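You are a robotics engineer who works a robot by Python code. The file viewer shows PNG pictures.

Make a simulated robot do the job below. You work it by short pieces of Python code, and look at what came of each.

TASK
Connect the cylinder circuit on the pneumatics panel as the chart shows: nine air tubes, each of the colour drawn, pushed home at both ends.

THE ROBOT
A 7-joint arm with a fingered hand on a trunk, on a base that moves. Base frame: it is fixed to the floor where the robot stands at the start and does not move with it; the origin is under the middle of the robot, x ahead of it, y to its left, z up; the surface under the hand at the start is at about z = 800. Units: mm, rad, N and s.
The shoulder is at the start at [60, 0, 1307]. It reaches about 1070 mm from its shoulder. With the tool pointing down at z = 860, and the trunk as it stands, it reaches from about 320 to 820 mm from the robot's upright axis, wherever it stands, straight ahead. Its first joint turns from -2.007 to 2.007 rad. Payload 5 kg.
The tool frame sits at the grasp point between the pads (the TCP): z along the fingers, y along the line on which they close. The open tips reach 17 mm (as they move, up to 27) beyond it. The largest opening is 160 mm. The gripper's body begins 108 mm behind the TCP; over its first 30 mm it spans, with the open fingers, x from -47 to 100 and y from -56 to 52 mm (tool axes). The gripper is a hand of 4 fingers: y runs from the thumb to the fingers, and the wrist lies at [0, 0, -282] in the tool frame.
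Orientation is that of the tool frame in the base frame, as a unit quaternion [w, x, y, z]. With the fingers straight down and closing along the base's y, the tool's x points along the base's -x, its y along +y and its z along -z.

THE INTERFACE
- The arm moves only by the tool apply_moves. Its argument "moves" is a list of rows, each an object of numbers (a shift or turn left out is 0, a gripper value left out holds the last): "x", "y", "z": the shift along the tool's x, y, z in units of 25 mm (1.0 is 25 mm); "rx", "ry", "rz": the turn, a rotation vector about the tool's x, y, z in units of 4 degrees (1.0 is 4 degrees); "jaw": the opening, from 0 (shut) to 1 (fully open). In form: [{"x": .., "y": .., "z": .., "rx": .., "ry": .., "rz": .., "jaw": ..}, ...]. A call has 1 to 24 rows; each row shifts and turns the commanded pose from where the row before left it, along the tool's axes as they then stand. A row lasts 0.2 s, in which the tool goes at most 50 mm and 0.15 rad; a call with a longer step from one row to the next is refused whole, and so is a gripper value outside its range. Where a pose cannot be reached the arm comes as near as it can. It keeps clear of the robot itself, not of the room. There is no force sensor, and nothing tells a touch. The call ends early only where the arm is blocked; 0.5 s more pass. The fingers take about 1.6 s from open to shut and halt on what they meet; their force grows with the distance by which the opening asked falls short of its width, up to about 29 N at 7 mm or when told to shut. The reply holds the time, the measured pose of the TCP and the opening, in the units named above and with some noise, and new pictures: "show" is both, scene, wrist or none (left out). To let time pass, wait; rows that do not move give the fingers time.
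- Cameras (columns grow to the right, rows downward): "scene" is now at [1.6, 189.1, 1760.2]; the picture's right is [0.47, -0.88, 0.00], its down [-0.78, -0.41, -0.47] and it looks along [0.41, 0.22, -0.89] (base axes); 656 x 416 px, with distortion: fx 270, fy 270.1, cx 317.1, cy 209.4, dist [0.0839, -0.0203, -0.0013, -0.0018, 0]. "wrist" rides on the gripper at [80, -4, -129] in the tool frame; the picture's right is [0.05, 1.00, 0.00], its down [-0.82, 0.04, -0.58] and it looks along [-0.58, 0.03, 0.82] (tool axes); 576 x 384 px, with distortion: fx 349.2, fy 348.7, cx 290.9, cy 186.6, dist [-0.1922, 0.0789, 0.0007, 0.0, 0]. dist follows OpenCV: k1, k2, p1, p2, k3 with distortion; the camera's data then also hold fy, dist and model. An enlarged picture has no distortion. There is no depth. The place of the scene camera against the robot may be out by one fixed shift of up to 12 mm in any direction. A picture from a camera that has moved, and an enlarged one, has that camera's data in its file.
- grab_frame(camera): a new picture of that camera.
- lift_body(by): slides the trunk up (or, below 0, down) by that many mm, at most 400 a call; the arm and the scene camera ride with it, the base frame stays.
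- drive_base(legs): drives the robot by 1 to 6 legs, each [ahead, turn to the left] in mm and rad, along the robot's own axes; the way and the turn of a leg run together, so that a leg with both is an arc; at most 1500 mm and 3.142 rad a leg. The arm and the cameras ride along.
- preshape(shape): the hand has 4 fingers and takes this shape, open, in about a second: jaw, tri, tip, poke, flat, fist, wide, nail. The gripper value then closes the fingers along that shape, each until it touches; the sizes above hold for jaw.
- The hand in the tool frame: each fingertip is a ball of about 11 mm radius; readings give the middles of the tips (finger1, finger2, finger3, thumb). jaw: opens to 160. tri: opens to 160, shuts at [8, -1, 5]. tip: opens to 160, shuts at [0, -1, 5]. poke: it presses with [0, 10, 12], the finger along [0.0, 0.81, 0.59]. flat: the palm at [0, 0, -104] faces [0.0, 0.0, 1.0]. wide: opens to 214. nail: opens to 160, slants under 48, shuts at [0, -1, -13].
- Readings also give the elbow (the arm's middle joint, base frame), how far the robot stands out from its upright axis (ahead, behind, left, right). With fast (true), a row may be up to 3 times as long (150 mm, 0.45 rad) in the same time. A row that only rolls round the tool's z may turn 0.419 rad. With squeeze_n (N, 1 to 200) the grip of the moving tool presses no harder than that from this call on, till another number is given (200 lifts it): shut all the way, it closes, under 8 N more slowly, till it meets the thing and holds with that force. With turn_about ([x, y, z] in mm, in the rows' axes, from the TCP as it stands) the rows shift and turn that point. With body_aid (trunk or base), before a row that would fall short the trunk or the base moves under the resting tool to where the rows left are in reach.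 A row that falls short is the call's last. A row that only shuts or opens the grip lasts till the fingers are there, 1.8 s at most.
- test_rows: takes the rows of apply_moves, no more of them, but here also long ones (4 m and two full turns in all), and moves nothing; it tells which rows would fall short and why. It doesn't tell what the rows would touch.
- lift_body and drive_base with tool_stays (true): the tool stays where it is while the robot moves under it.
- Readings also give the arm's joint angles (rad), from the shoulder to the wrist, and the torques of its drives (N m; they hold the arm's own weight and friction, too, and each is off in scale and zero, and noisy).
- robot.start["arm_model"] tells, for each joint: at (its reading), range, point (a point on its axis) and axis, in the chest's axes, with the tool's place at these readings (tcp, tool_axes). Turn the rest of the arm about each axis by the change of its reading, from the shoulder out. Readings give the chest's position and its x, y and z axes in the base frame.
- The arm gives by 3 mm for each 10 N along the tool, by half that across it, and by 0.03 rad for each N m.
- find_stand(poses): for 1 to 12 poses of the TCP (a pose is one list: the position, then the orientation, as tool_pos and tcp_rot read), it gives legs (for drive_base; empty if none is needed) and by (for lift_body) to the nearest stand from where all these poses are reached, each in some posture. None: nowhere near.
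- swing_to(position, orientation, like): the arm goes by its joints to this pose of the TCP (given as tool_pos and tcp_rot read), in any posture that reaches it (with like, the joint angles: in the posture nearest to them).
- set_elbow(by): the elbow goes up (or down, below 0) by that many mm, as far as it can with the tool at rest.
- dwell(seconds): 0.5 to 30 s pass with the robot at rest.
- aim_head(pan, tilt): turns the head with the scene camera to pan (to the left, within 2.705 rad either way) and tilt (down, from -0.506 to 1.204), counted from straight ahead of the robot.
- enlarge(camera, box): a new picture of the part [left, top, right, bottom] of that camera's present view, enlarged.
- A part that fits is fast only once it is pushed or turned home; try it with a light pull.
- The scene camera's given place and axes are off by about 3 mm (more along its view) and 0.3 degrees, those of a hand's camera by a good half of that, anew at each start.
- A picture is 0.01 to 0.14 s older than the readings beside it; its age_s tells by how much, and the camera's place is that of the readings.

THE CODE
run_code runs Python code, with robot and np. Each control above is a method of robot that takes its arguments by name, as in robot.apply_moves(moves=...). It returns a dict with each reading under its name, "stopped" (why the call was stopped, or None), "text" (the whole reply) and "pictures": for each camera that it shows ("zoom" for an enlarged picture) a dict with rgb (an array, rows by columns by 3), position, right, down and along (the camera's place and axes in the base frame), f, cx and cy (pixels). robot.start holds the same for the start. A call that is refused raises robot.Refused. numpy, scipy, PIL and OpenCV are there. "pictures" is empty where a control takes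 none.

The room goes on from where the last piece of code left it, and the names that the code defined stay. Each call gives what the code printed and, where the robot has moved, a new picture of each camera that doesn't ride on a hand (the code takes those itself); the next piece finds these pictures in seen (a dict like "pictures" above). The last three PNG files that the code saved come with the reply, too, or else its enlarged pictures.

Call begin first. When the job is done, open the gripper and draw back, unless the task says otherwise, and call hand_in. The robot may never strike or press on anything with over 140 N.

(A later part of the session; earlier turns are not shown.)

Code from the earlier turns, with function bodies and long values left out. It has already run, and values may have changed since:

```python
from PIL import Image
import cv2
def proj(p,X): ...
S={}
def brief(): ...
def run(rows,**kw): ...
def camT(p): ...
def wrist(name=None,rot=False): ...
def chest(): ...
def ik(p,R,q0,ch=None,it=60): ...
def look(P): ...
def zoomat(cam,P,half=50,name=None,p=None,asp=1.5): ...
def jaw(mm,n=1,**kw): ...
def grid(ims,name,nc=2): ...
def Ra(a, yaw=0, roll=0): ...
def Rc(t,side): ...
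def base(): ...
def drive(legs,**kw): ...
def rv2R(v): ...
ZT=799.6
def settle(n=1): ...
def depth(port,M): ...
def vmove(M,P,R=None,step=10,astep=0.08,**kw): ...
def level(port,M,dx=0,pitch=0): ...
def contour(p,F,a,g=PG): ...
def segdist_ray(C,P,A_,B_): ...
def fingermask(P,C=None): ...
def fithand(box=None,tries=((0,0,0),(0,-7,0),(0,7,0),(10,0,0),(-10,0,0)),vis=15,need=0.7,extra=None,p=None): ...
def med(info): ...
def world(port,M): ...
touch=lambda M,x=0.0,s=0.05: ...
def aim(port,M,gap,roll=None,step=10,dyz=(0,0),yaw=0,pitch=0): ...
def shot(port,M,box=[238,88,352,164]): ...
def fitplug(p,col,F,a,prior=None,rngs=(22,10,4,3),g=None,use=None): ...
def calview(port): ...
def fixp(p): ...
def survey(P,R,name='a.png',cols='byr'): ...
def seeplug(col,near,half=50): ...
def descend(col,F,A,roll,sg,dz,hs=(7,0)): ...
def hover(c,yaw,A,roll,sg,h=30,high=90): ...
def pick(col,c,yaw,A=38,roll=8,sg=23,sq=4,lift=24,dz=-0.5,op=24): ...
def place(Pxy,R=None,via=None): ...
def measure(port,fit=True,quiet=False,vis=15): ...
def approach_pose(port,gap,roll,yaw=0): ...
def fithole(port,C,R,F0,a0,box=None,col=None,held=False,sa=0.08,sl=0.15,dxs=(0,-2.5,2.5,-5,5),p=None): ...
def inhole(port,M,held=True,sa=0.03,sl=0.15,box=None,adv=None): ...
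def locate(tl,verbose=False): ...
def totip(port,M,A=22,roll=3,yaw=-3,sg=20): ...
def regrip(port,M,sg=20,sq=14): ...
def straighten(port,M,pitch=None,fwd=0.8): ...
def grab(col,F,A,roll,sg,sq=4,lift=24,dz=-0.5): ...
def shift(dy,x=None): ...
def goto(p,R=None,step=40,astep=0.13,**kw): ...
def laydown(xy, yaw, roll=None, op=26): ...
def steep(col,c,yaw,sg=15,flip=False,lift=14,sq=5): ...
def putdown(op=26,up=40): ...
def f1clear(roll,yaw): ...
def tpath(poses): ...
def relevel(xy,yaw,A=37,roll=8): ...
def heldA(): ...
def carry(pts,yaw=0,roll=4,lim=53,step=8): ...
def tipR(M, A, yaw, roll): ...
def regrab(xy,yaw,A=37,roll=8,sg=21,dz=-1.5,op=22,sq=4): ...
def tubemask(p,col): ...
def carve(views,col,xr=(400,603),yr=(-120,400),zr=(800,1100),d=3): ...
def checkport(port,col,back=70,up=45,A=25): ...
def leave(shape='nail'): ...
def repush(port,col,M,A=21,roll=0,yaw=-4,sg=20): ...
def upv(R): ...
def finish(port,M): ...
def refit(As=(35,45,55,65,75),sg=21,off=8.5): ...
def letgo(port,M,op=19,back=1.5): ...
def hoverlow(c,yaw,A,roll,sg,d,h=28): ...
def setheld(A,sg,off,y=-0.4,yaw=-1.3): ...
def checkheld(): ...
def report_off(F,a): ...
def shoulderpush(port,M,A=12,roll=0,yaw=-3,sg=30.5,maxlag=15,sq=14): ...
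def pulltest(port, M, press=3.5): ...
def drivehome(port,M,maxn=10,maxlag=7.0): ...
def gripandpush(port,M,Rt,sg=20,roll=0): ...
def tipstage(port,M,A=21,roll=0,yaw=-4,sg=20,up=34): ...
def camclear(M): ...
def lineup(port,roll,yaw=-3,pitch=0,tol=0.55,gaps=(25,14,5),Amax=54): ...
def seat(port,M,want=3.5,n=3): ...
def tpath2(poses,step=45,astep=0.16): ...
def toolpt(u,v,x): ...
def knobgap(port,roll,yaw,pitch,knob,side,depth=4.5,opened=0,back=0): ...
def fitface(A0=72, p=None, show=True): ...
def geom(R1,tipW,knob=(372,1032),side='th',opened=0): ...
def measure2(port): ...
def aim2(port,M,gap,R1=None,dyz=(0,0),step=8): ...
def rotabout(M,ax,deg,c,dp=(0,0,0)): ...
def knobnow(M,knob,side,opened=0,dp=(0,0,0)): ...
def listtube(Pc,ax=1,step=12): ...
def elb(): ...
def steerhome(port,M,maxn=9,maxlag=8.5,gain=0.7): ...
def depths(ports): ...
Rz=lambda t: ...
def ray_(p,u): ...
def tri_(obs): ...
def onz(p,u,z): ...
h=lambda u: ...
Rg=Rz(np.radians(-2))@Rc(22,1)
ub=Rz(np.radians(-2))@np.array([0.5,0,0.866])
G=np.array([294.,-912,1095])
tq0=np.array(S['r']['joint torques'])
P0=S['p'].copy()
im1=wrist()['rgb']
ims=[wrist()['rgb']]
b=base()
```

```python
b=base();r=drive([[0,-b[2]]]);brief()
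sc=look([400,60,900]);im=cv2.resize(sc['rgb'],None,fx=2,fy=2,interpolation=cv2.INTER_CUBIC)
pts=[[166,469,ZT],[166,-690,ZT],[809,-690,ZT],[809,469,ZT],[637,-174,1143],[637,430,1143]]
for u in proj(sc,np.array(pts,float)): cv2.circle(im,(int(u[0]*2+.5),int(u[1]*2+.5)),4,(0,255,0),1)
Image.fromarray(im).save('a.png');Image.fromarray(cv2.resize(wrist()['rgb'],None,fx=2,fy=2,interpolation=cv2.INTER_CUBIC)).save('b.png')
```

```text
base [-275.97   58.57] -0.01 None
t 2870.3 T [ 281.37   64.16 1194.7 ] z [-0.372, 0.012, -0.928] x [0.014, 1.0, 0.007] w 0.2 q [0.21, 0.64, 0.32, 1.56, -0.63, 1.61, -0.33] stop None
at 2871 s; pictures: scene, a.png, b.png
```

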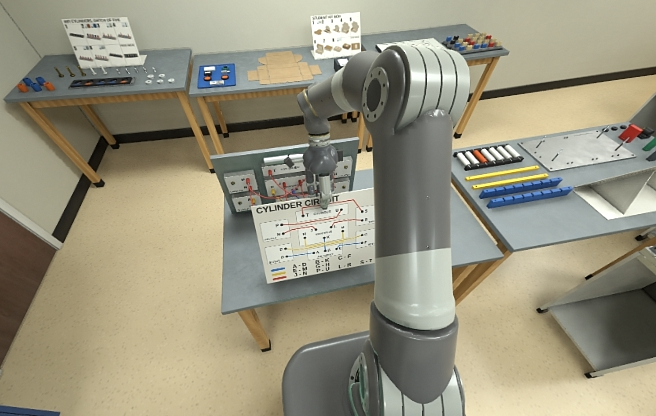

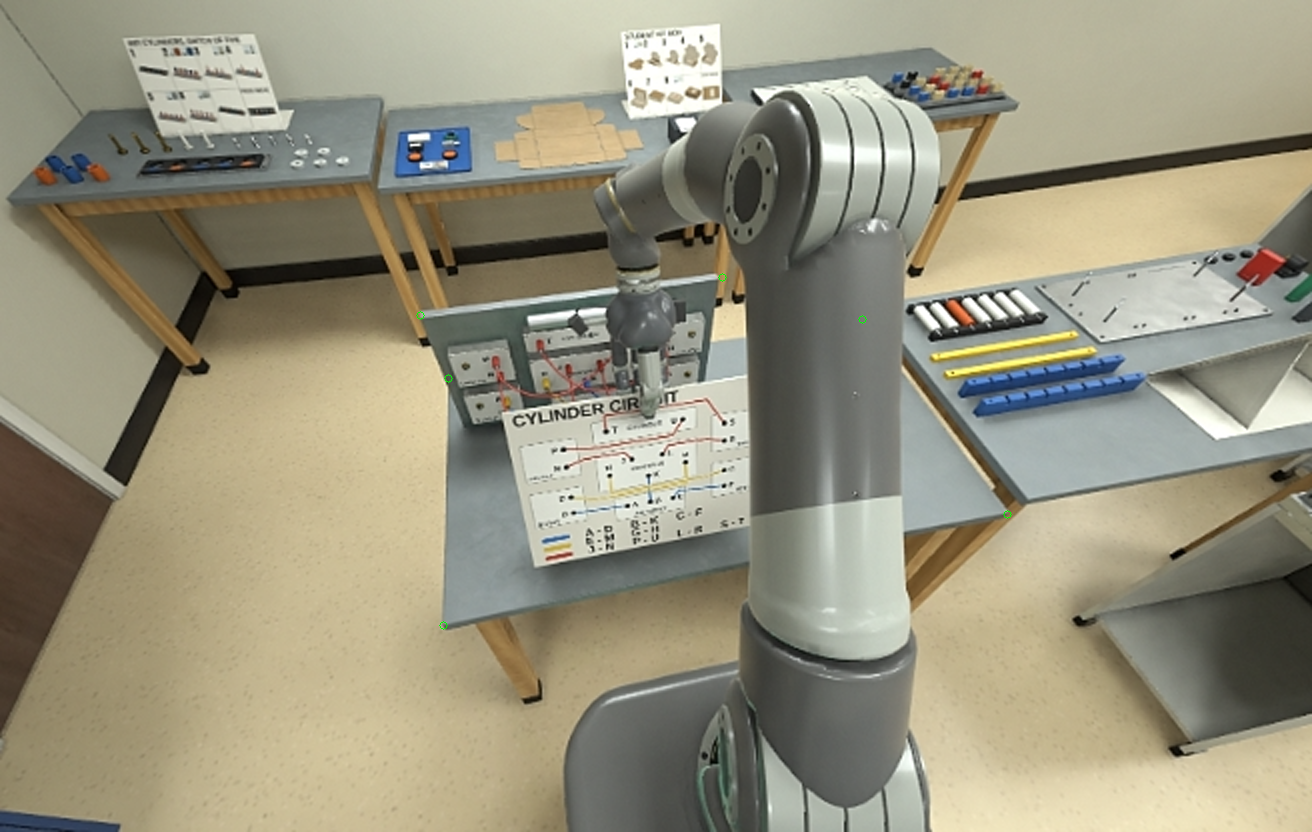

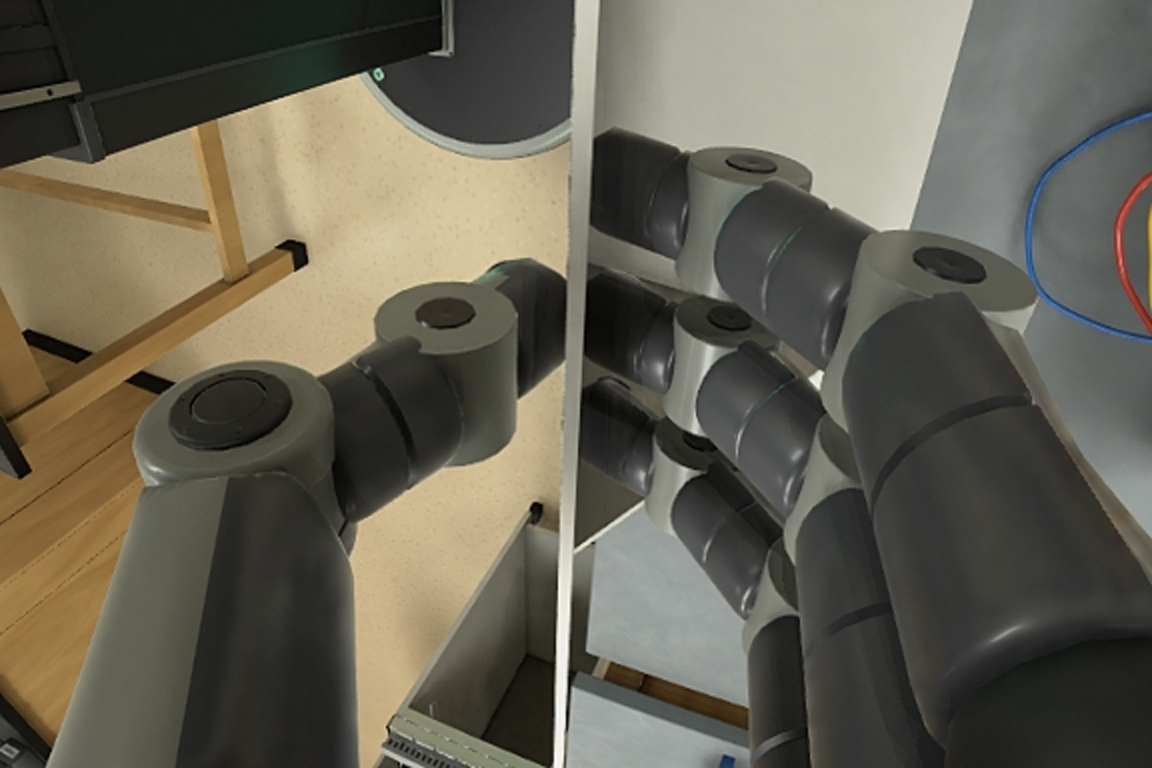

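```python
R0=Rc(22,1)
r=tpath2([(np.array([342,78.5,1095.]),R0),(np.array([342,78.5,1064.]),R0),(np.array([377,78.5,1045.]),R0),(np.array([435,78.5,1045.]),R0),(np.array([470,78.5,1110.]),R0)])
if 'would fall short' in r:
    drive([[60,0]]);r=tpath2([(np.array([342,78.5,1095.]),R0),(np.array([377,78.5,1045.]),R0),(np.array([435,78.5,1045.]),R0),(np.array([470,78.5,1110.]),R0)]);assert 'would fall short' not in r
goto([342,78.5,1095],R0,step=10,astep=0.03);settle();ims=[wrist()['rgb']];t0=np.array(S['r']['joint torques'])
for P in ([342,78.5,1072],[343,78.5,1064],[360,78.5,1055.5],[377,78.5,1045.5]):
    goto(P,R0,step=4);settle();print(S['p'],np.round(np.array(S['r']['joint torques'])-t0,1),S['r']['width']);ims.append(wrist()['rgb'])
grid(ims+[zoomat('scene',np.array([300,200,900.]),75)['rgb']],'a.png');brief()
```

```text
9 would fall short: row 9 (row 9: the arm is stretched; short by 13.0 mm and 0.0 rad; no clear posture reaches the last pose from here; it does with the base 100.0 mm ahead
base [-219.33   53.44] -0.01 None
9 every row is in reach
[ 342.6    77.73 1071.8 ] [-0.3  0.1 -0.1  0.2 -0.1  0.1  0. ] 0.2
[ 342.37   78.22 1066.2 ] [ 0.1 -0.6  0.1  0.6 -0.   0.1 -0. ] 0.2
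[ 359.44   75.69 1055.3 ] [ 0.2 -0.6 -0.1  0.8 -0.1 -0.1  0. ] 0.2
[ 378.66   80.32 1045.8 ] [-0.2 -1.6  0.4  0.4  0.1 -0.2  0. ] 0.2
t 2882.3 T [ 378.66   80.32 1045.8 ] z [-0.376, -0.002, -0.927] x [0.001, 1.0, -0.003] w 0.2 q [0.13, 0.96, 0.27, 1.41, -0.61, 1.4, -0.22] stop None
at 2882 s; pictures: scene, a.png
```

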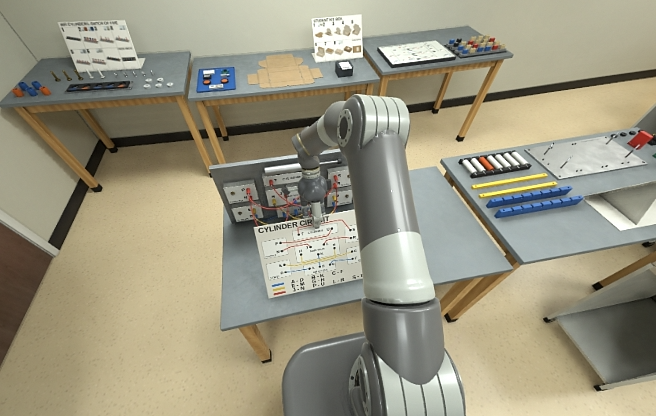

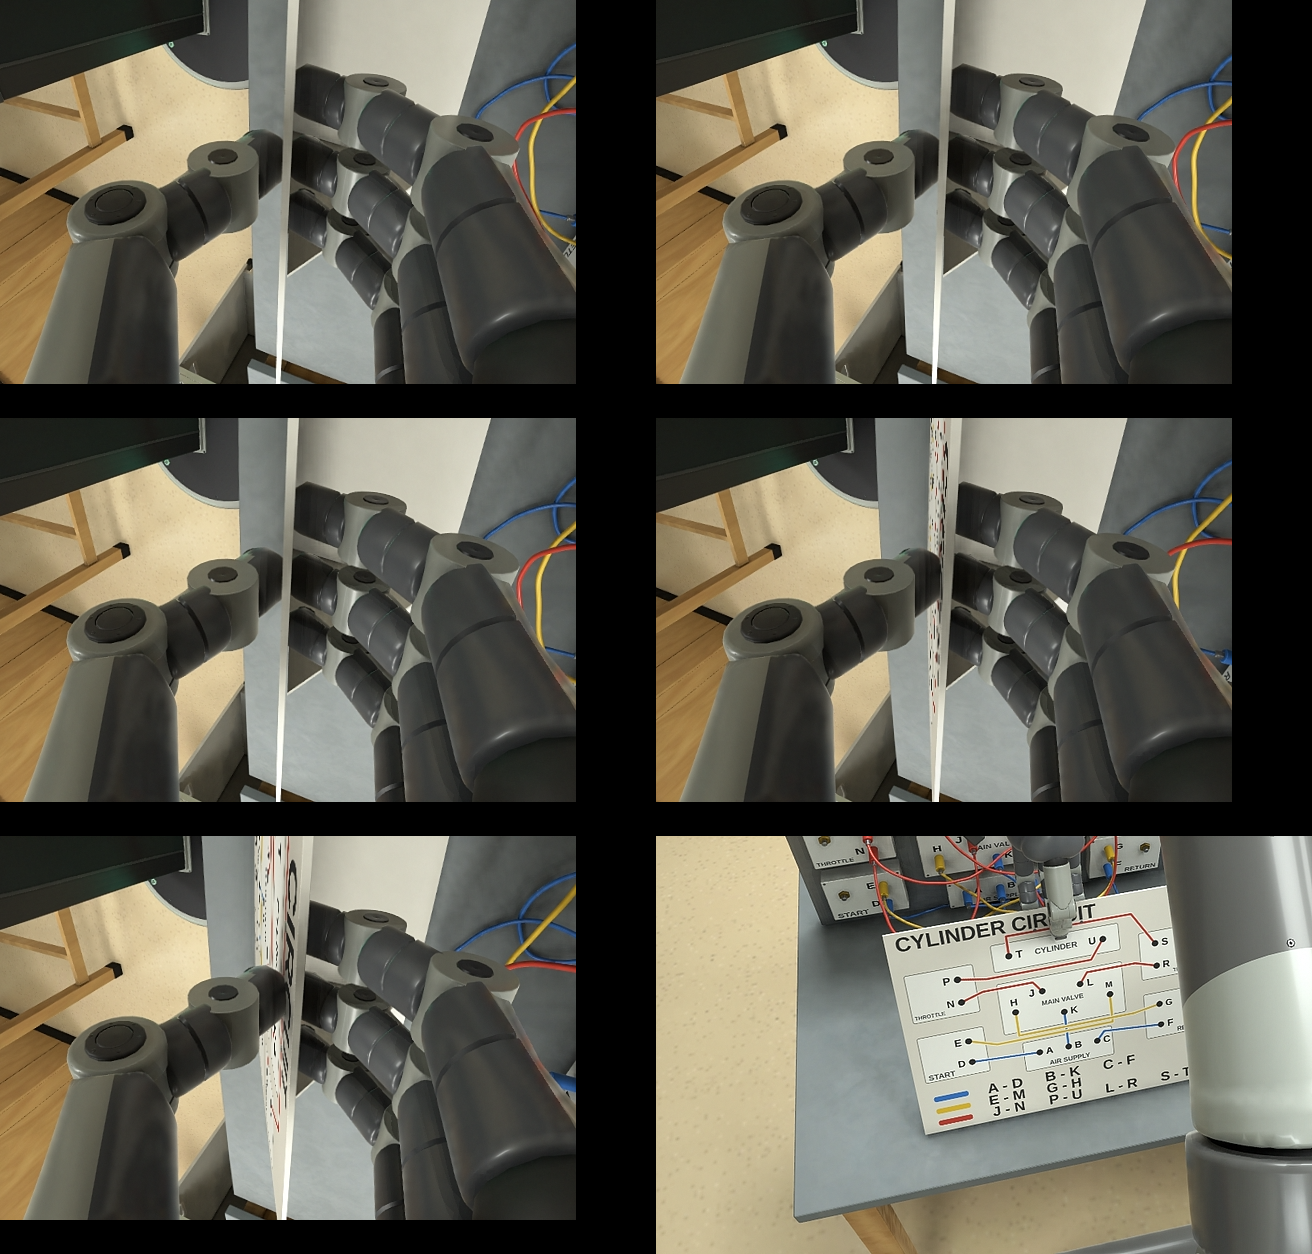

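```python
goto([379,79.5,1044.5],R0,step=4);jaw(12,2,squeeze_n=200);im0=wrist()['rgb'];jaw(52,2);im1=wrist()['rgb']
P0=S['p'].copy();goto(P0+62*np.array([0.5,0,0.866]),R0,step=12);goto([400,90,1170],Rc(12,1),step=20);jaw(160,1)
Rv=rv2R(np.radians([-8,0,0]))@Rc(5,1)
ps=[(np.array([370,300,1165.]),Rv)];r=tpath2(ps);assert 'would fall short' not in r
goto(*ps[0],step=25);settle();brief();w1=fixp(wrist())
grid([im0,im1],'b.png');Image.fromarray(cv2.resize(w1['rgb'],None,fx=2,fy=2,interpolation=cv2.INTER_CUBIC)).save('a.png')
```

```text
5 every row is in reach
t 2892.4 T [ 372.1  297.8 1166. ] z [-0.084, -0.138, -0.987] x [0.005, 0.99, -0.139] w 159.0 q [-0.27, 0.7, 0.3, 1.49, -0.68, 1.34, 0.3] stop None
at 2892 s; pictures: scene, b.png, a.png
```

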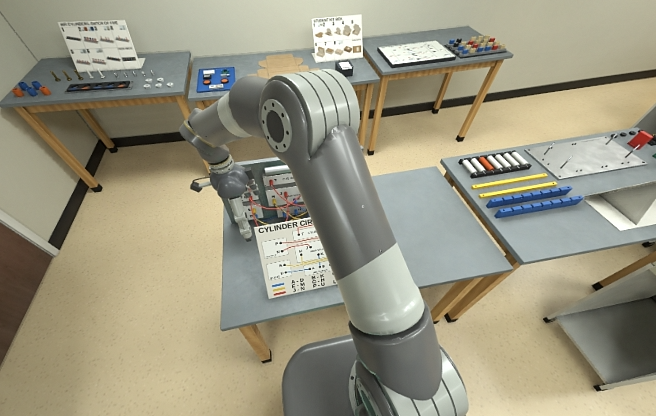

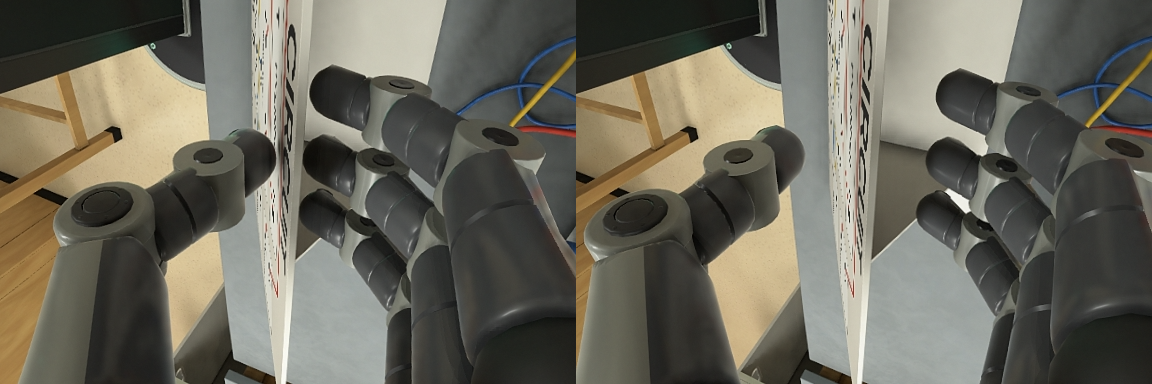

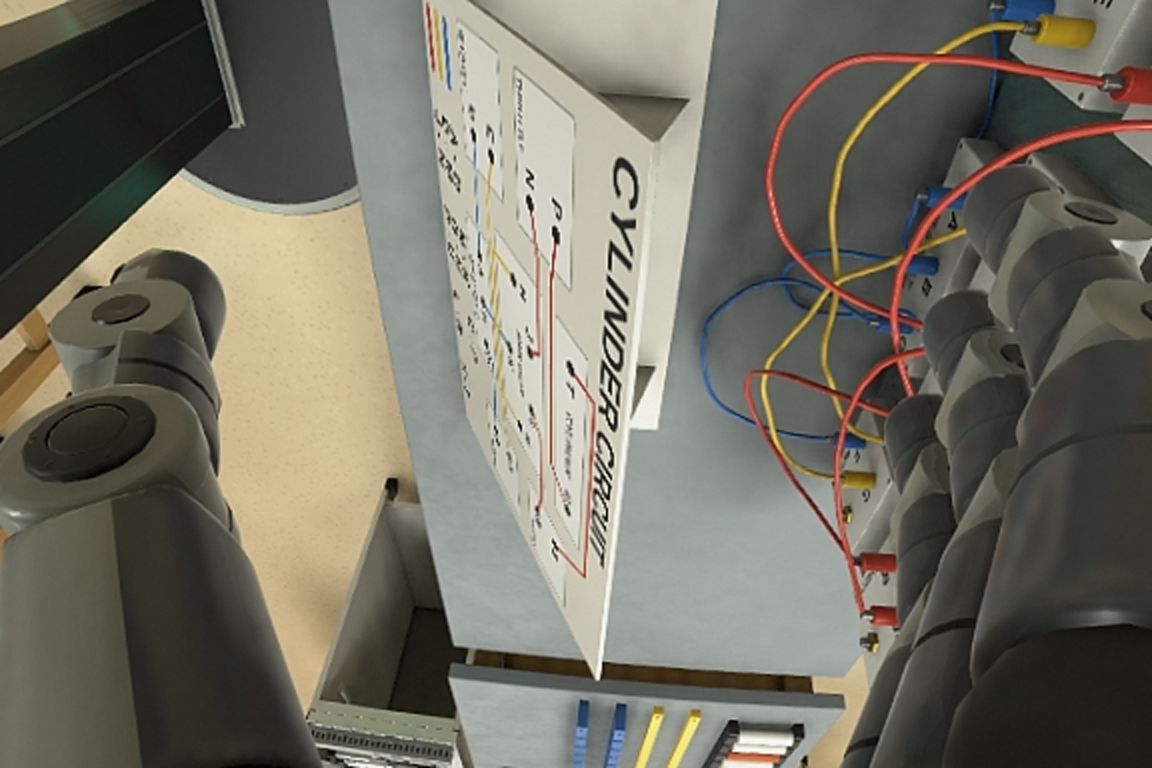

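```python
for nm,u,z in (('foot back right',(657,429),801.5),('front right',(466,420),800.5),('rib1 foot',(690,99),802),('rib2 foot',(655,366),802),('top left',(655,142),1065),('top right',(598,680),1065),('blue apex',(703,345),803)):
    print(nm,onz(w1,h(u),z))
Rp=Ra(70,-7.5);ft=np.array([[30,91,6],[0,-93,4.]]);nb=np.array([-0.866,0,0.5])
def pushpose(xf,y=78.5,z=850):
    W=ft@Rp.T;mid=W.mean(0);P=np.array([0,y,z])-mid;d=((P+W-[xf,0,ZT])@nb).min();P[0]+=(d-11)/0.866;return P
print(pushpose(240),pushpose(340),(pushpose(240)+ft@Rp.T-[240,0,ZT])@nb)
ps=[(np.array([290,200,1190.]),Rc(0,1)),(np.array([225,90,1150.]),Ra(80,10)),(pushpose(215)+[0,0,150],Rp),(pushpose(215),Rp),(pushpose(345),Rp)]
r=tpath2(ps,step=60,astep=0.22)
q=np.array(S['r']['joint angles']);ch=chest()
for P,R in ps:
    q,e=ik(P,R,q,ch);print(np.round(q,2),round(e,4))
print(S['r'].get('ahead'),{k:v for k,v in S['r'].items() if k in('ahead','behind','left','right','stands out')},base())
```

```text
foot back right [ 427.8  -123.92  801.5 ]
front right [ 233.02 -136.46  800.5 ]
rib1 foot [416.65 212.19 802.  ]
rib2 foot [416.91 -39.14 802.  ]
top left [ 385.56  294.67 1065.  ]
top right [ 387.55 -122.66 1065.  ]
blue apex [456.52  -8.46 803.  ]
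[240.48  79.57 849.57] [340.48  79.57 849.57] [11.2 11. ]
19 would fall short: row 13 (row 13: joint 4 at its end (1 is at the shoulder); short by 17.0 mm and 0.035 rad; another posture of the arm reaches the last pose; with body_a
[ 0.03  0.34  0.4   2.01 -0.43  0.96  0.21] 0.0
[ 0.05  0.14  0.14  2.44 -0.12  0.46  1.36] 0.0001
[-0.37  0.61 -0.23  2.54  0.04 -0.41  2.06] 0.0617
[-0.33  1.11 -0.16  2.35  0.18 -0.74  2.18] 0.0
[-0.26  1.09 -0.16  2.03 -0.02 -0.36  2.1 ] 0.0
None {'stands out': [690.0, 302.0, 373.0, 345.0]} [-219.41   53.51   -0.01]
at 2892 s; pictures: scene
```

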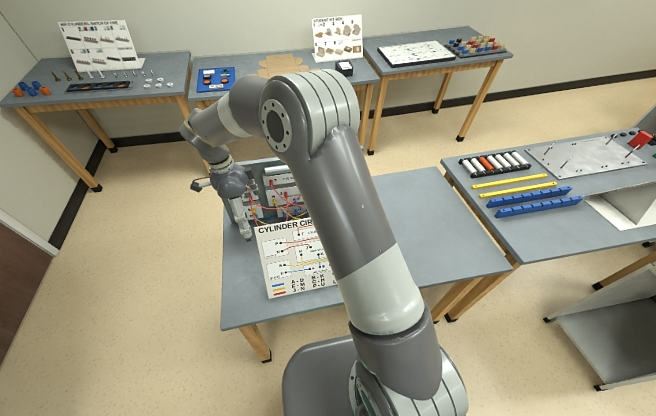

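```python
drive([[-150,0]]);brief()
ps=[(np.array([225,150,1170.]),Ra(88,45)),(np.array([200,90,1110.]),Ra(78,5)),(pushpose(205,86)+[0,0,120],Rp),(pushpose(210,86),Rp),(pushpose(345,86),Rp)]
r=tpath2(ps,step=60,astep=0.22)
q=np.array(S['r']['joint angles']);ch=chest()
for P,R in ps:
    q,e=ik(P,R,q,ch);print(np.round(q,2),round(e,4))
```

```text
base [-366.2    57.16] -0.01 None
t 2894.3 T [ 224.04  297.02 1165.5 ] z [-0.084, -0.133, -0.987] x [0.009, 0.991, -0.135] w 159.0 q [-0.27, 0.7, 0.3, 1.49, -0.68, 1.34, 0.3] stop None
17 every row is in reach
[ 0.    0.48  0.21  1.83 -0.36  0.95  0.79] 0.0
[-0.04  0.44  0.04  2.12 -0.13  0.43  1.46] 0.0
[-0.23  0.77 -0.13  2.16  0.05 -0.14  1.87] 0.0
[-0.21  1.09 -0.11  2.    0.11 -0.32  1.93] 0.0
[-0.16  1.2  -0.09  1.56 -0.02  0.05  1.83] 0.0
at 2894 s; pictures: scene
```

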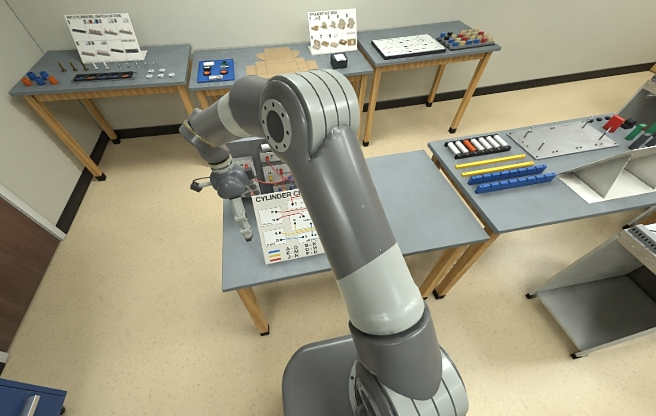

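```python
for P,R in ps[:4]: goto(P,R,step=22,astep=0.1)
settle();brief();ims=[wrist()['rgb']];t0=np.array(S['r']['joint torques']);Pc_=pushpose(210,86)
for xf in (232,245,265,285):
    goto(pushpose(xf,86),Rp,step=4);settle();print(xf,S['p']-pushpose(xf,86),np.round(np.array(S['r']['joint torques'])-t0,1),S['r']['fingertips'][0],S['r']['fingertips'][3])
    if abs(S['p'][0]-pushpose(xf,86)[0])>5: break
ims.append(wrist()['rgb']);ims.append(zoomat('scene',np.array([380,180,920.]),70)['rgb']);grid(ims,'a.png');brief()
```

```text
t 2902.1 T [210.28  88.25 849.2 ] z [0.34, -0.04, -0.939] x [0.932, -0.12, 0.343] w 159.0 q [-0.19, 1.09, -0.08, 2.0, 0.18, -0.32, 1.84] stop None
232 [ 0.35 -0.31  1.13] [ 0.5 -0.9  0.5 -0.9 -0.1 -0.1  0.1] [29.9, 90.3, 6.0] [0.4, -93.6, 4.6]
245 [-0.19 -0.45  0.03] [ 0.3 -0.3  0.1 -1.2 -0.1 -0.1  0. ] [30.0, 91.7, 5.3] [0.4, -93.6, 4.6]
265 [-1.35  0.84  1.13] [-0.2 -1.4  0.2 -1.8 -0.1 -0.2  0.1] [29.9, 89.6, 6.1] [0.4, -93.6, 4.6]
285 [ 0.9  -2.15 -0.17] [-0.5 -1.7 -0.1 -2.3 -0.  -0.1  0.1] [30.0, 91.2, 5.6] [0.4, -93.6, 4.6]
t 2909.3 T [286.38  84.92 849.4 ] z [0.339, -0.042, -0.94] x [0.932, -0.12, 0.342] w 159.0 q [-0.17, 1.14, -0.08, 1.77, 0.13, -0.12, 1.76] stop None
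at 2909 s; pictures: scene, a.png
```

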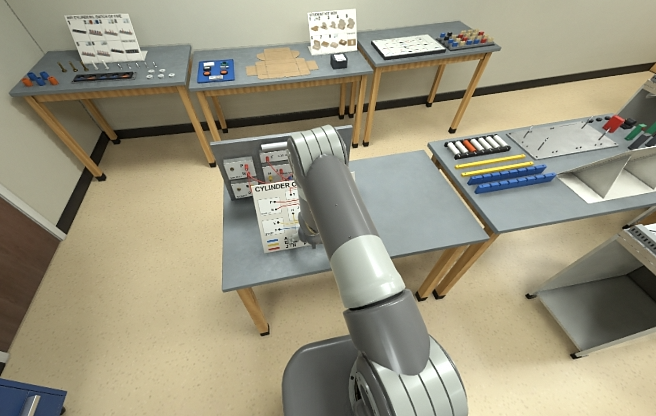

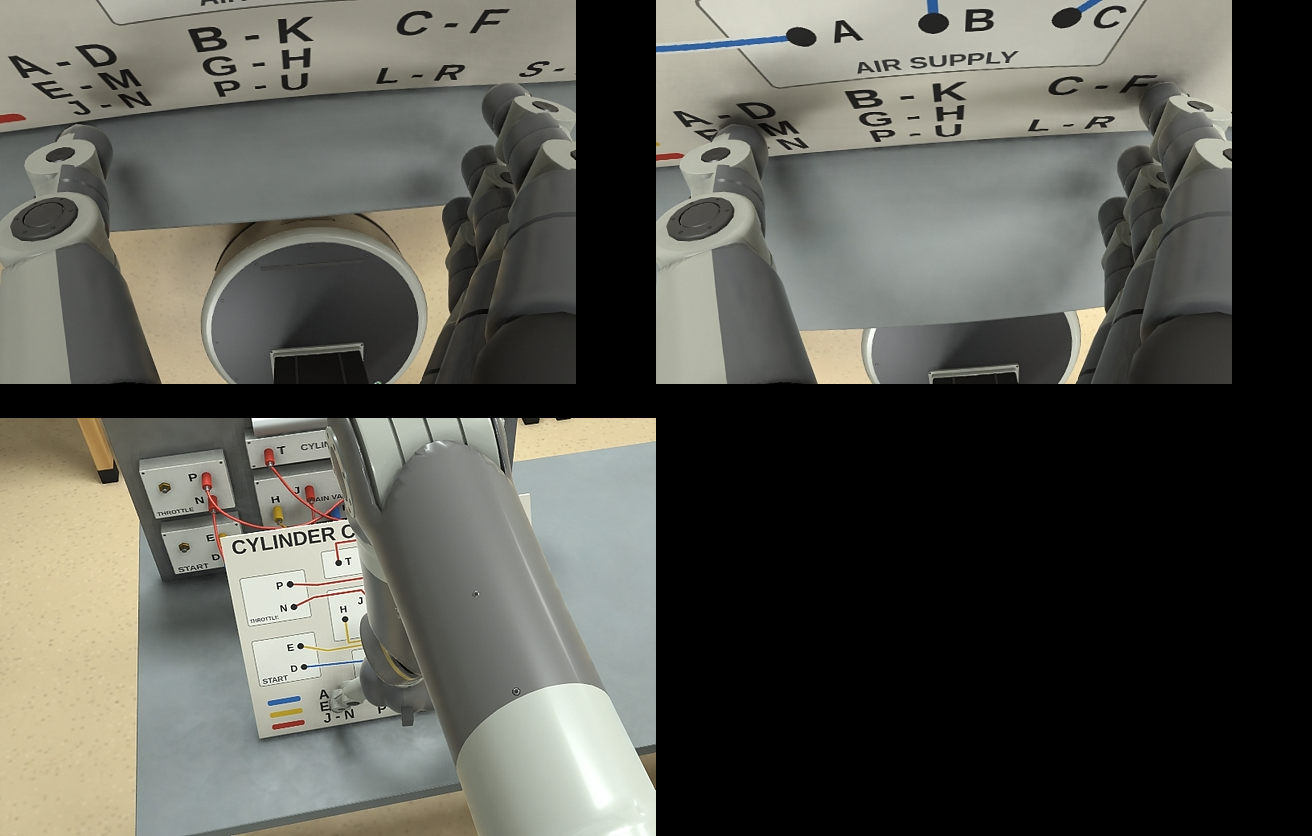

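```python
goto(pushpose(255,86),Rp,step=10);goto(pushpose(240,86)+[0,0,200],Rp,step=25)
Rv=rv2R(np.radians([0,-14,0]))@rv2R(np.radians([-6,0,0]))@Rc(0,1)
ps2=[(np.array([290,200,1160.]),Ra(80,40)),(np.array([380,330,1160.]),Rv)];r=tpath2(ps2)
if 'would fall short' not in r:
    for P,R in ps2: goto(P,R,step=25,astep=0.11)
    settle();brief();w1=fixp(wrist());Image.fromarray(cv2.resize(w1['rgb'],None,fx=2,fy=2,interpolation=cv2.INTER_CUBIC)).save('a.png')
```

```text
12 every row is in reach
t 2917.4 T [ 379.33  328.26 1160.1 ] z [0.246, -0.108, -0.963] x [0.027, 0.994, -0.105] w 158.5 q [-0.36, 0.88, 0.18, 1.18, -0.73, 1.12, 0.39] stop None
at 2917 s; pictures: scene, a.png
```

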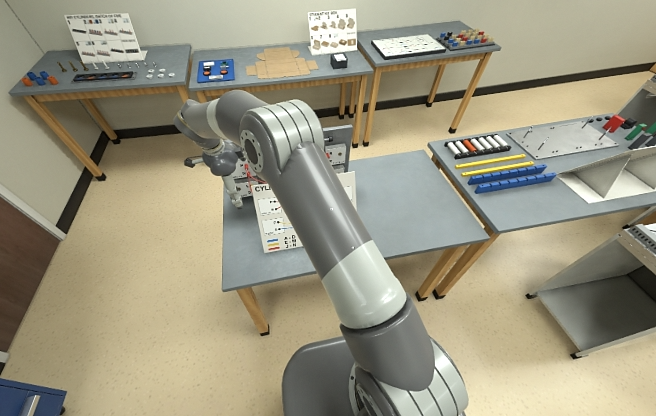

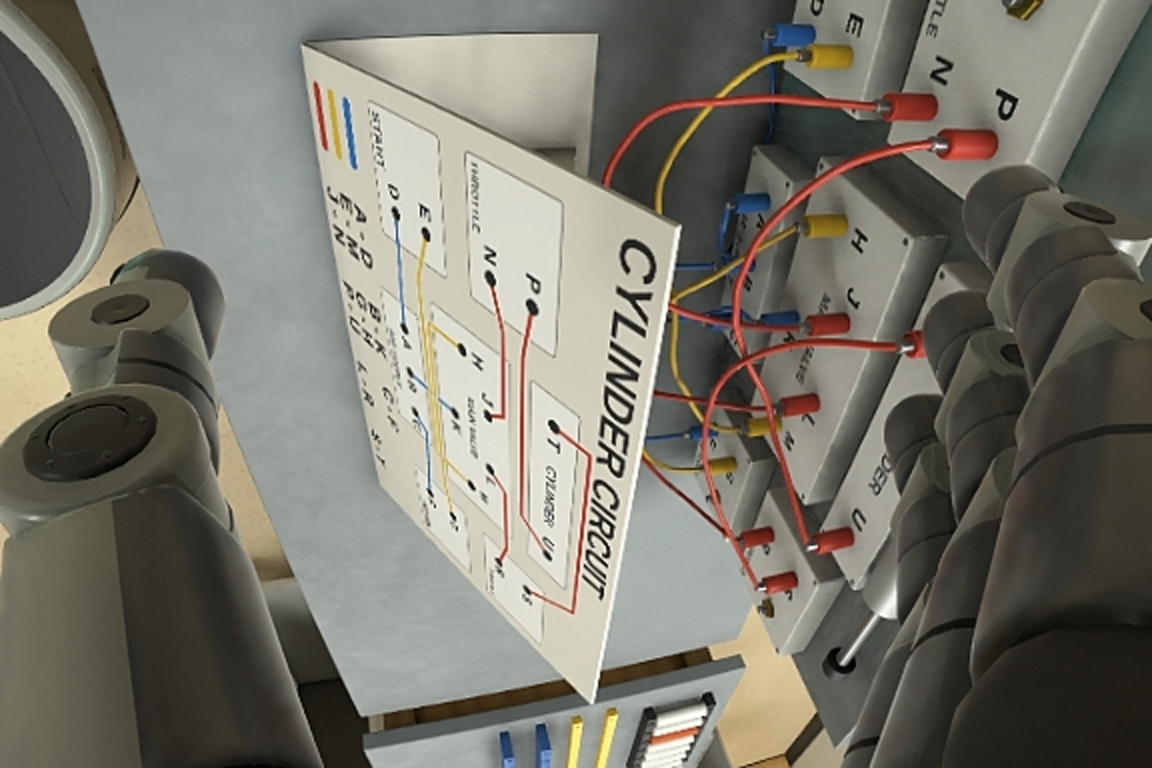

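```python
goto([345,320,1175],rv2R(np.radians([-6,0,0]))@rv2R(np.radians([0,-3,0]))@Rc(0,1),step=20);drive([[135,0]]);brief();w1=fixp(wrist())
z=fixp(zoomat('wrist',np.array([490,30,810.]),55))
Image.fromarray(cv2.resize(w1['rgb'],None,fx=2,fy=2,interpolation=cv2.INTER_CUBIC)).save('a.png');Image.fromarray(cv2.resize(z['rgb'],None,fx=1.6,fy=1.6,interpolation=cv2.INTER_CUBIC)).save('b.png')
```

```text
base [-233.87   54.43] -0.01 None
t 2919.9 T [ 483.29  317.12 1174.1 ] z [0.05, -0.104, -0.993] x [-0.002, 0.995, -0.105] w 158.5 q [-0.33, 0.9, 0.22, 1.08, -0.71, 1.41, 0.16] stop None
at 2920 s; pictures: scene, a.png, b.png
```

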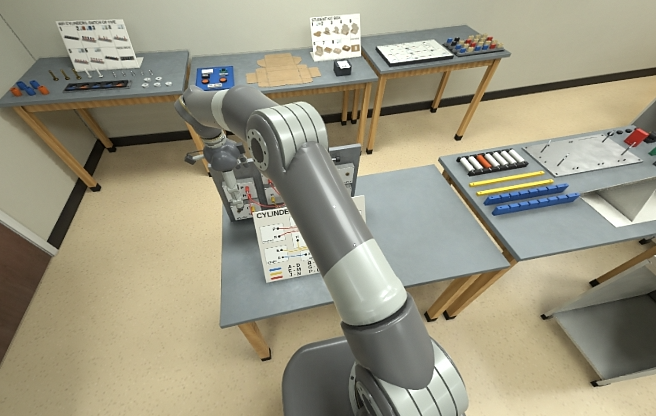

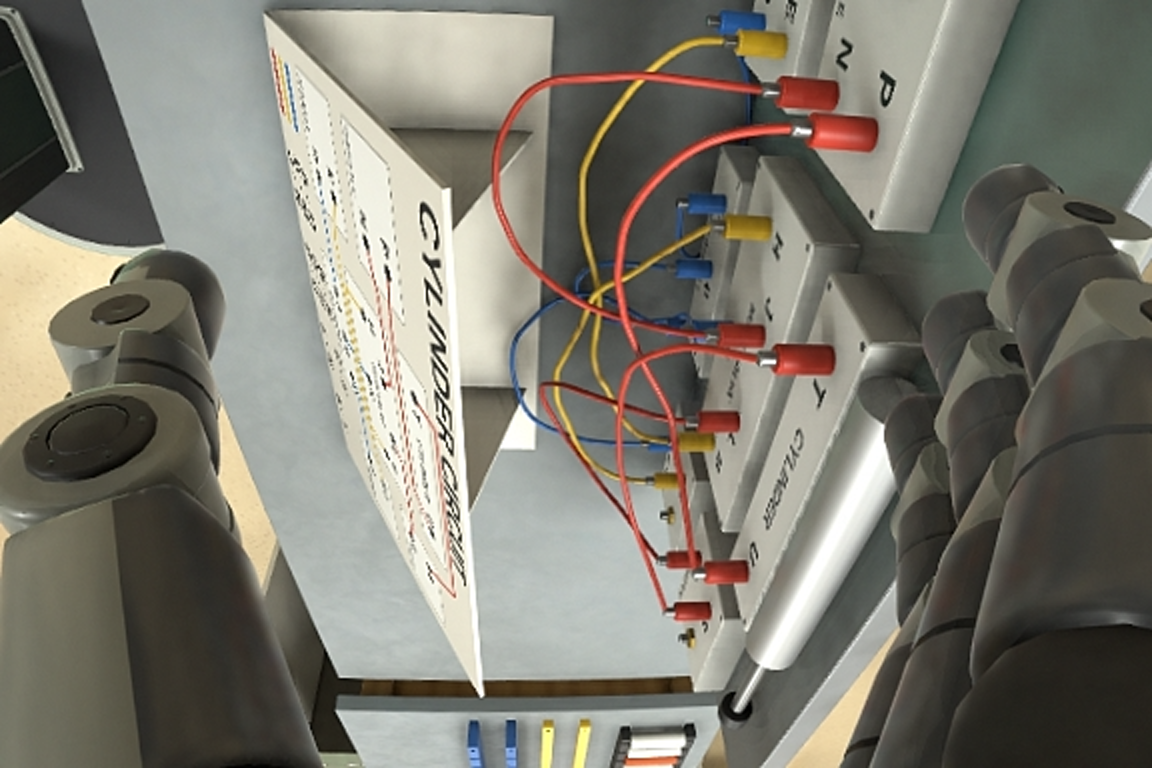

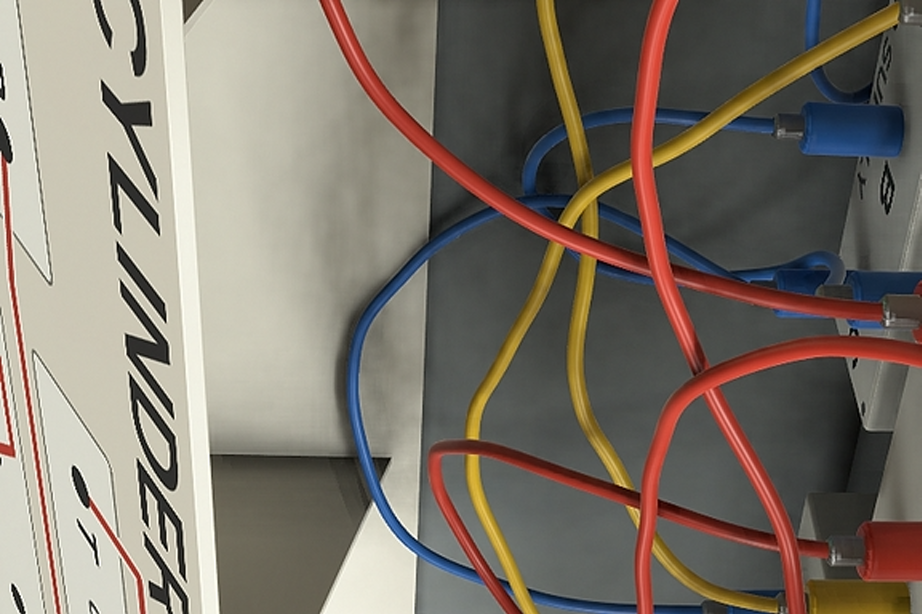

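```python
for nm,u,z in (('foot back left',(553,16),801.5),('foot back right',(534,449),801.5),('front left',(265,11),800.5),('rib1 foot',(533,131),802),('rib2 foot',(527,388),802),('top left',(449,188),1065),('top right',(482,697),1065)):
    print(nm,onz(w1,h(u),z))
s0=camT(robot.start['pictures']['scene']);im=cv2.resize(s0['rgb'],None,fx=4,fy=4,interpolation=cv2.INTER_CUBIC)
pts=np.array([[369,290.4,800],[369,-133.5,800],[520,290.4,1065],[520,-133.5,1065],[166,469,ZT],[166,-690,ZT],[637,430,1143],[637,-174,1143]],float);U=proj(s0,pts)
for u in U: cv2.circle(im,(int(u[0]*4+1.5),int(u[1]*4+1.5)),6,(0,255,0),1)
x0,y0=(U.min(0)*4-60).astype(int).clip(0);x1,y1=(U.max(0)*4+60).astype(int);Image.fromarray(im[y0:y1,x0:x1]).save('a.png')
```

```text
foot back left [482.44 291.65 801.5 ]
foot back right [ 475.08 -129.    801.5 ]
front left [289.72 293.75 800.5 ]
rib1 foot [470.62 209.42 802.  ]
rib2 foot [467.8  -43.26 802.  ]
top left [ 443.38  292.82 1065.  ]
top right [ 435.54 -126.83 1065.  ]
at 2920 s; pictures: a.png
```

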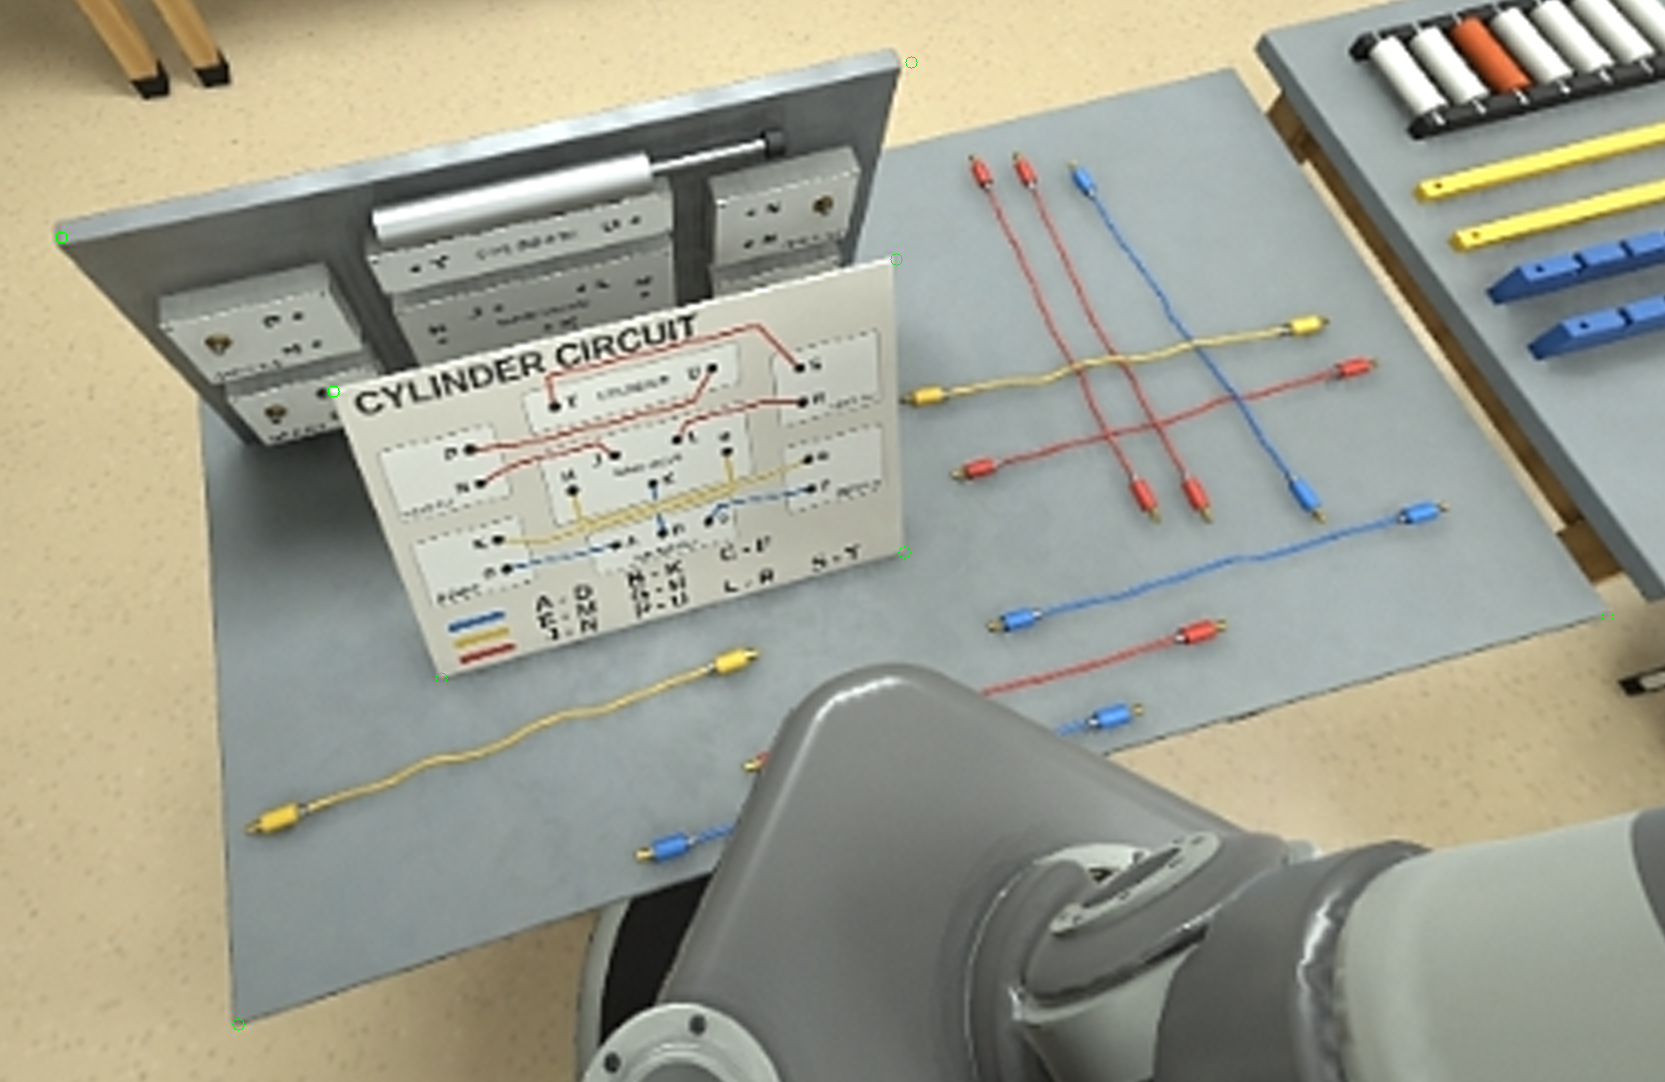

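```python
drive([[-120,0]])
Rp=Ra(70,-6.7)
ps=[(np.array([270,170,1175.]),Ra(88,45)),(np.array([235,90,1110.]),Ra(78,5)),(pushpose(250,82)+[0,0,120],Rp),(pushpose(258,82),Rp),(pushpose(345,82),Rp)]
r=tpath2(ps,step=60,astep=0.22);assert 'would fall short' not in r
for P,R in ps[:4]: goto(P,R,step=22,astep=0.1)
settle();brief();t0=np.array(S['r']['joint torques'])
for xf in (282,296,310,320,330,339):
    goto(pushpose(xf,82),Rp,step=3.5);settle();print(xf,S['p']-pushpose(xf,82),np.round(np.array(S['r']['joint torques'])-t0,1),S['r']['fingertips'][0],S['r']['fingertips'][3])
    if abs(S['p'][0]-pushpose(xf,82)[0])>4 or abs(S['r']['joint torques'][3]-t0[3])>4.5: print('resists');break
ims=[wrist()['rgb'],zoomat('scene',np.array([420,180,920.]),70)['rgb']];grid(ims,'a.png');brief()
```

```text
base [-351.23   53.85] -0.011 None
16 every row is in reach
t 2929.3 T [257.69  83.94 849.6 ] z [0.337, -0.041, -0.941] x [0.934, -0.11, 0.34] w 158.5 q [-0.15, 1.1, -0.06, 1.91, 0.2, -0.24, 1.73] stop None
282 [ 1.26 -0.6  -0.17] [-0.1 -1.1 -0.4 -0.8 -0.  -0.   0.1] [30.0, 89.6, 6.3] [0.4, -93.6, 4.6]
296 [-1.86 -0.23  0.63] [ 0.  -0.8 -0.2 -1.9 -0.1 -0.1 -0. ] [30.0, 90.7, 6.5] [0.4, -93.6, 4.6]
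310 [ 0.58 -0.79  0.03] [ 0.1 -2.  -0.2 -2.2 -0.1 -0.2 -0. ] [30.3, 90.9, 7.0] [0.4, -93.6, 4.6]
320 [ 0.68 -0.38  0.23] [-0.9 -2.  -0.9 -3.1  0.  -0.2  0. ] [29.7, 89.6, 5.8] [0.4, -93.6, 4.6]
330 [-0.19 -0.56 -1.07] [ 0.3 -3.1 -0.4 -3.5 -0.1 -0.2  0. ] [30.2, 91.4, 6.4] [0.0, -92.5, 3.2]
339 [-0.24  0.67  0.93] [ 0.1 -2.9 -1.2 -3.1  0.  -0.3  0. ] [29.7, 90.2, 7.3] [-0.3, -92.8, 4.3]
t 2939.1 T [338.15  83.52 850.5 ] z [0.341, -0.041, -0.939] x [0.933, -0.11, 0.344] w 159.7 q [-0.15, 1.17, -0.09, 1.65, 0.16, -0.02, 1.66] stop None
at 2939 s; pictures: scene, a.png
```

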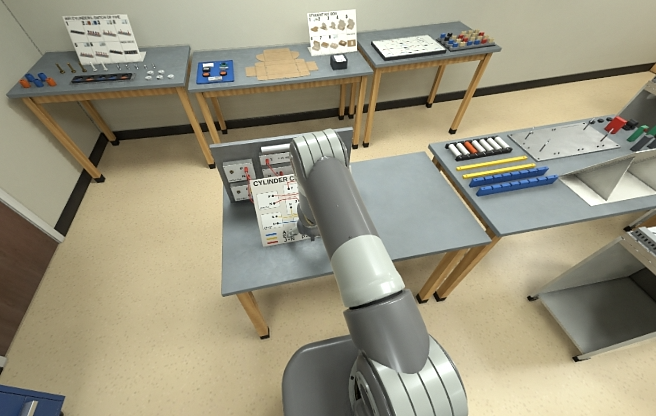

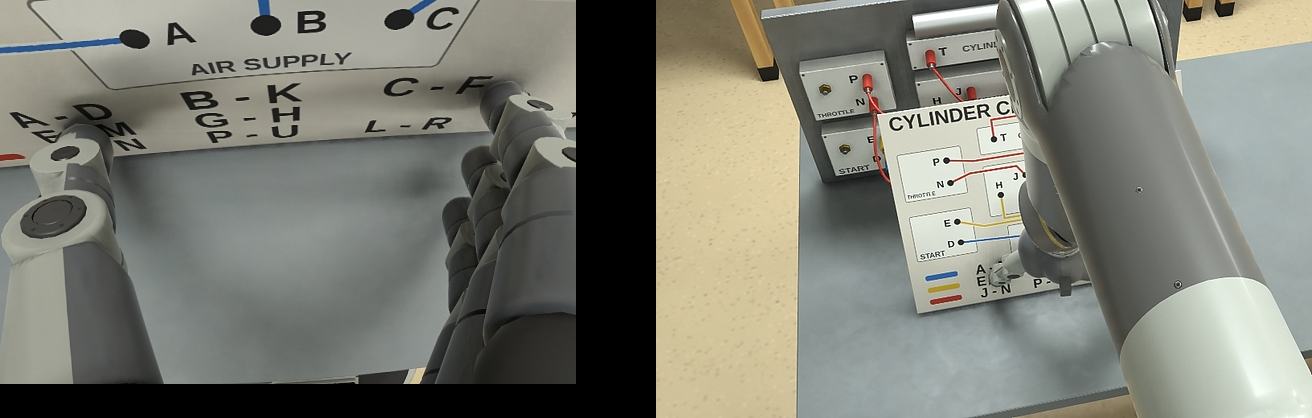

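```python
goto(pushpose(305,82),Rp,step=8);settle();print(np.round(np.array(S['r']['joint torques'])-t0,1));goto(pushpose(285,82)+[0,0,200],Rp,step=25)
Rv=rv2R(np.radians([-6,0,0]))@rv2R(np.radians([0,-3,0]))@Rc(0,1)
ps2=[(np.array([305,200,1175.]),Ra(82,40)),(np.array([365,325,1195.]),Rv)];r=tpath2(ps2);assert 'would fall short' not in r
for P,R in ps2: goto(P,R,step=25,astep=0.11)
drive([[160,0]]);brief();w1=fixp(wrist())
z=fixp(zoomat('wrist',np.array([540,30,850.]),60))
Image.fromarray(cv2.resize(w1['rgb'],None,fx=2,fy=2,interpolation=cv2.INTER_CUBIC)).save('a.png');Image.fromarray(cv2.resize(z['rgb'],None,fx=1.8,fy=1.8,interpolation=cv2.INTER_CUBIC)).save('b.png')
```

```text
[-0.3 -1.2 -0.7 -2.1 -0.   0.2  0. ]
12 every row is in reach
base [-193.46   60.2 ] -0.011 None
t 2949.1 T [ 525.72  321.83 1195.6 ] z [0.058, -0.103, -0.993] x [0.008, 0.995, -0.103] w 159.7 q [-0.34, 0.89, 0.22, 1.05, -0.72, 1.45, 0.16] stop None
at 2949 s; pictures: scene, a.png, b.png
```

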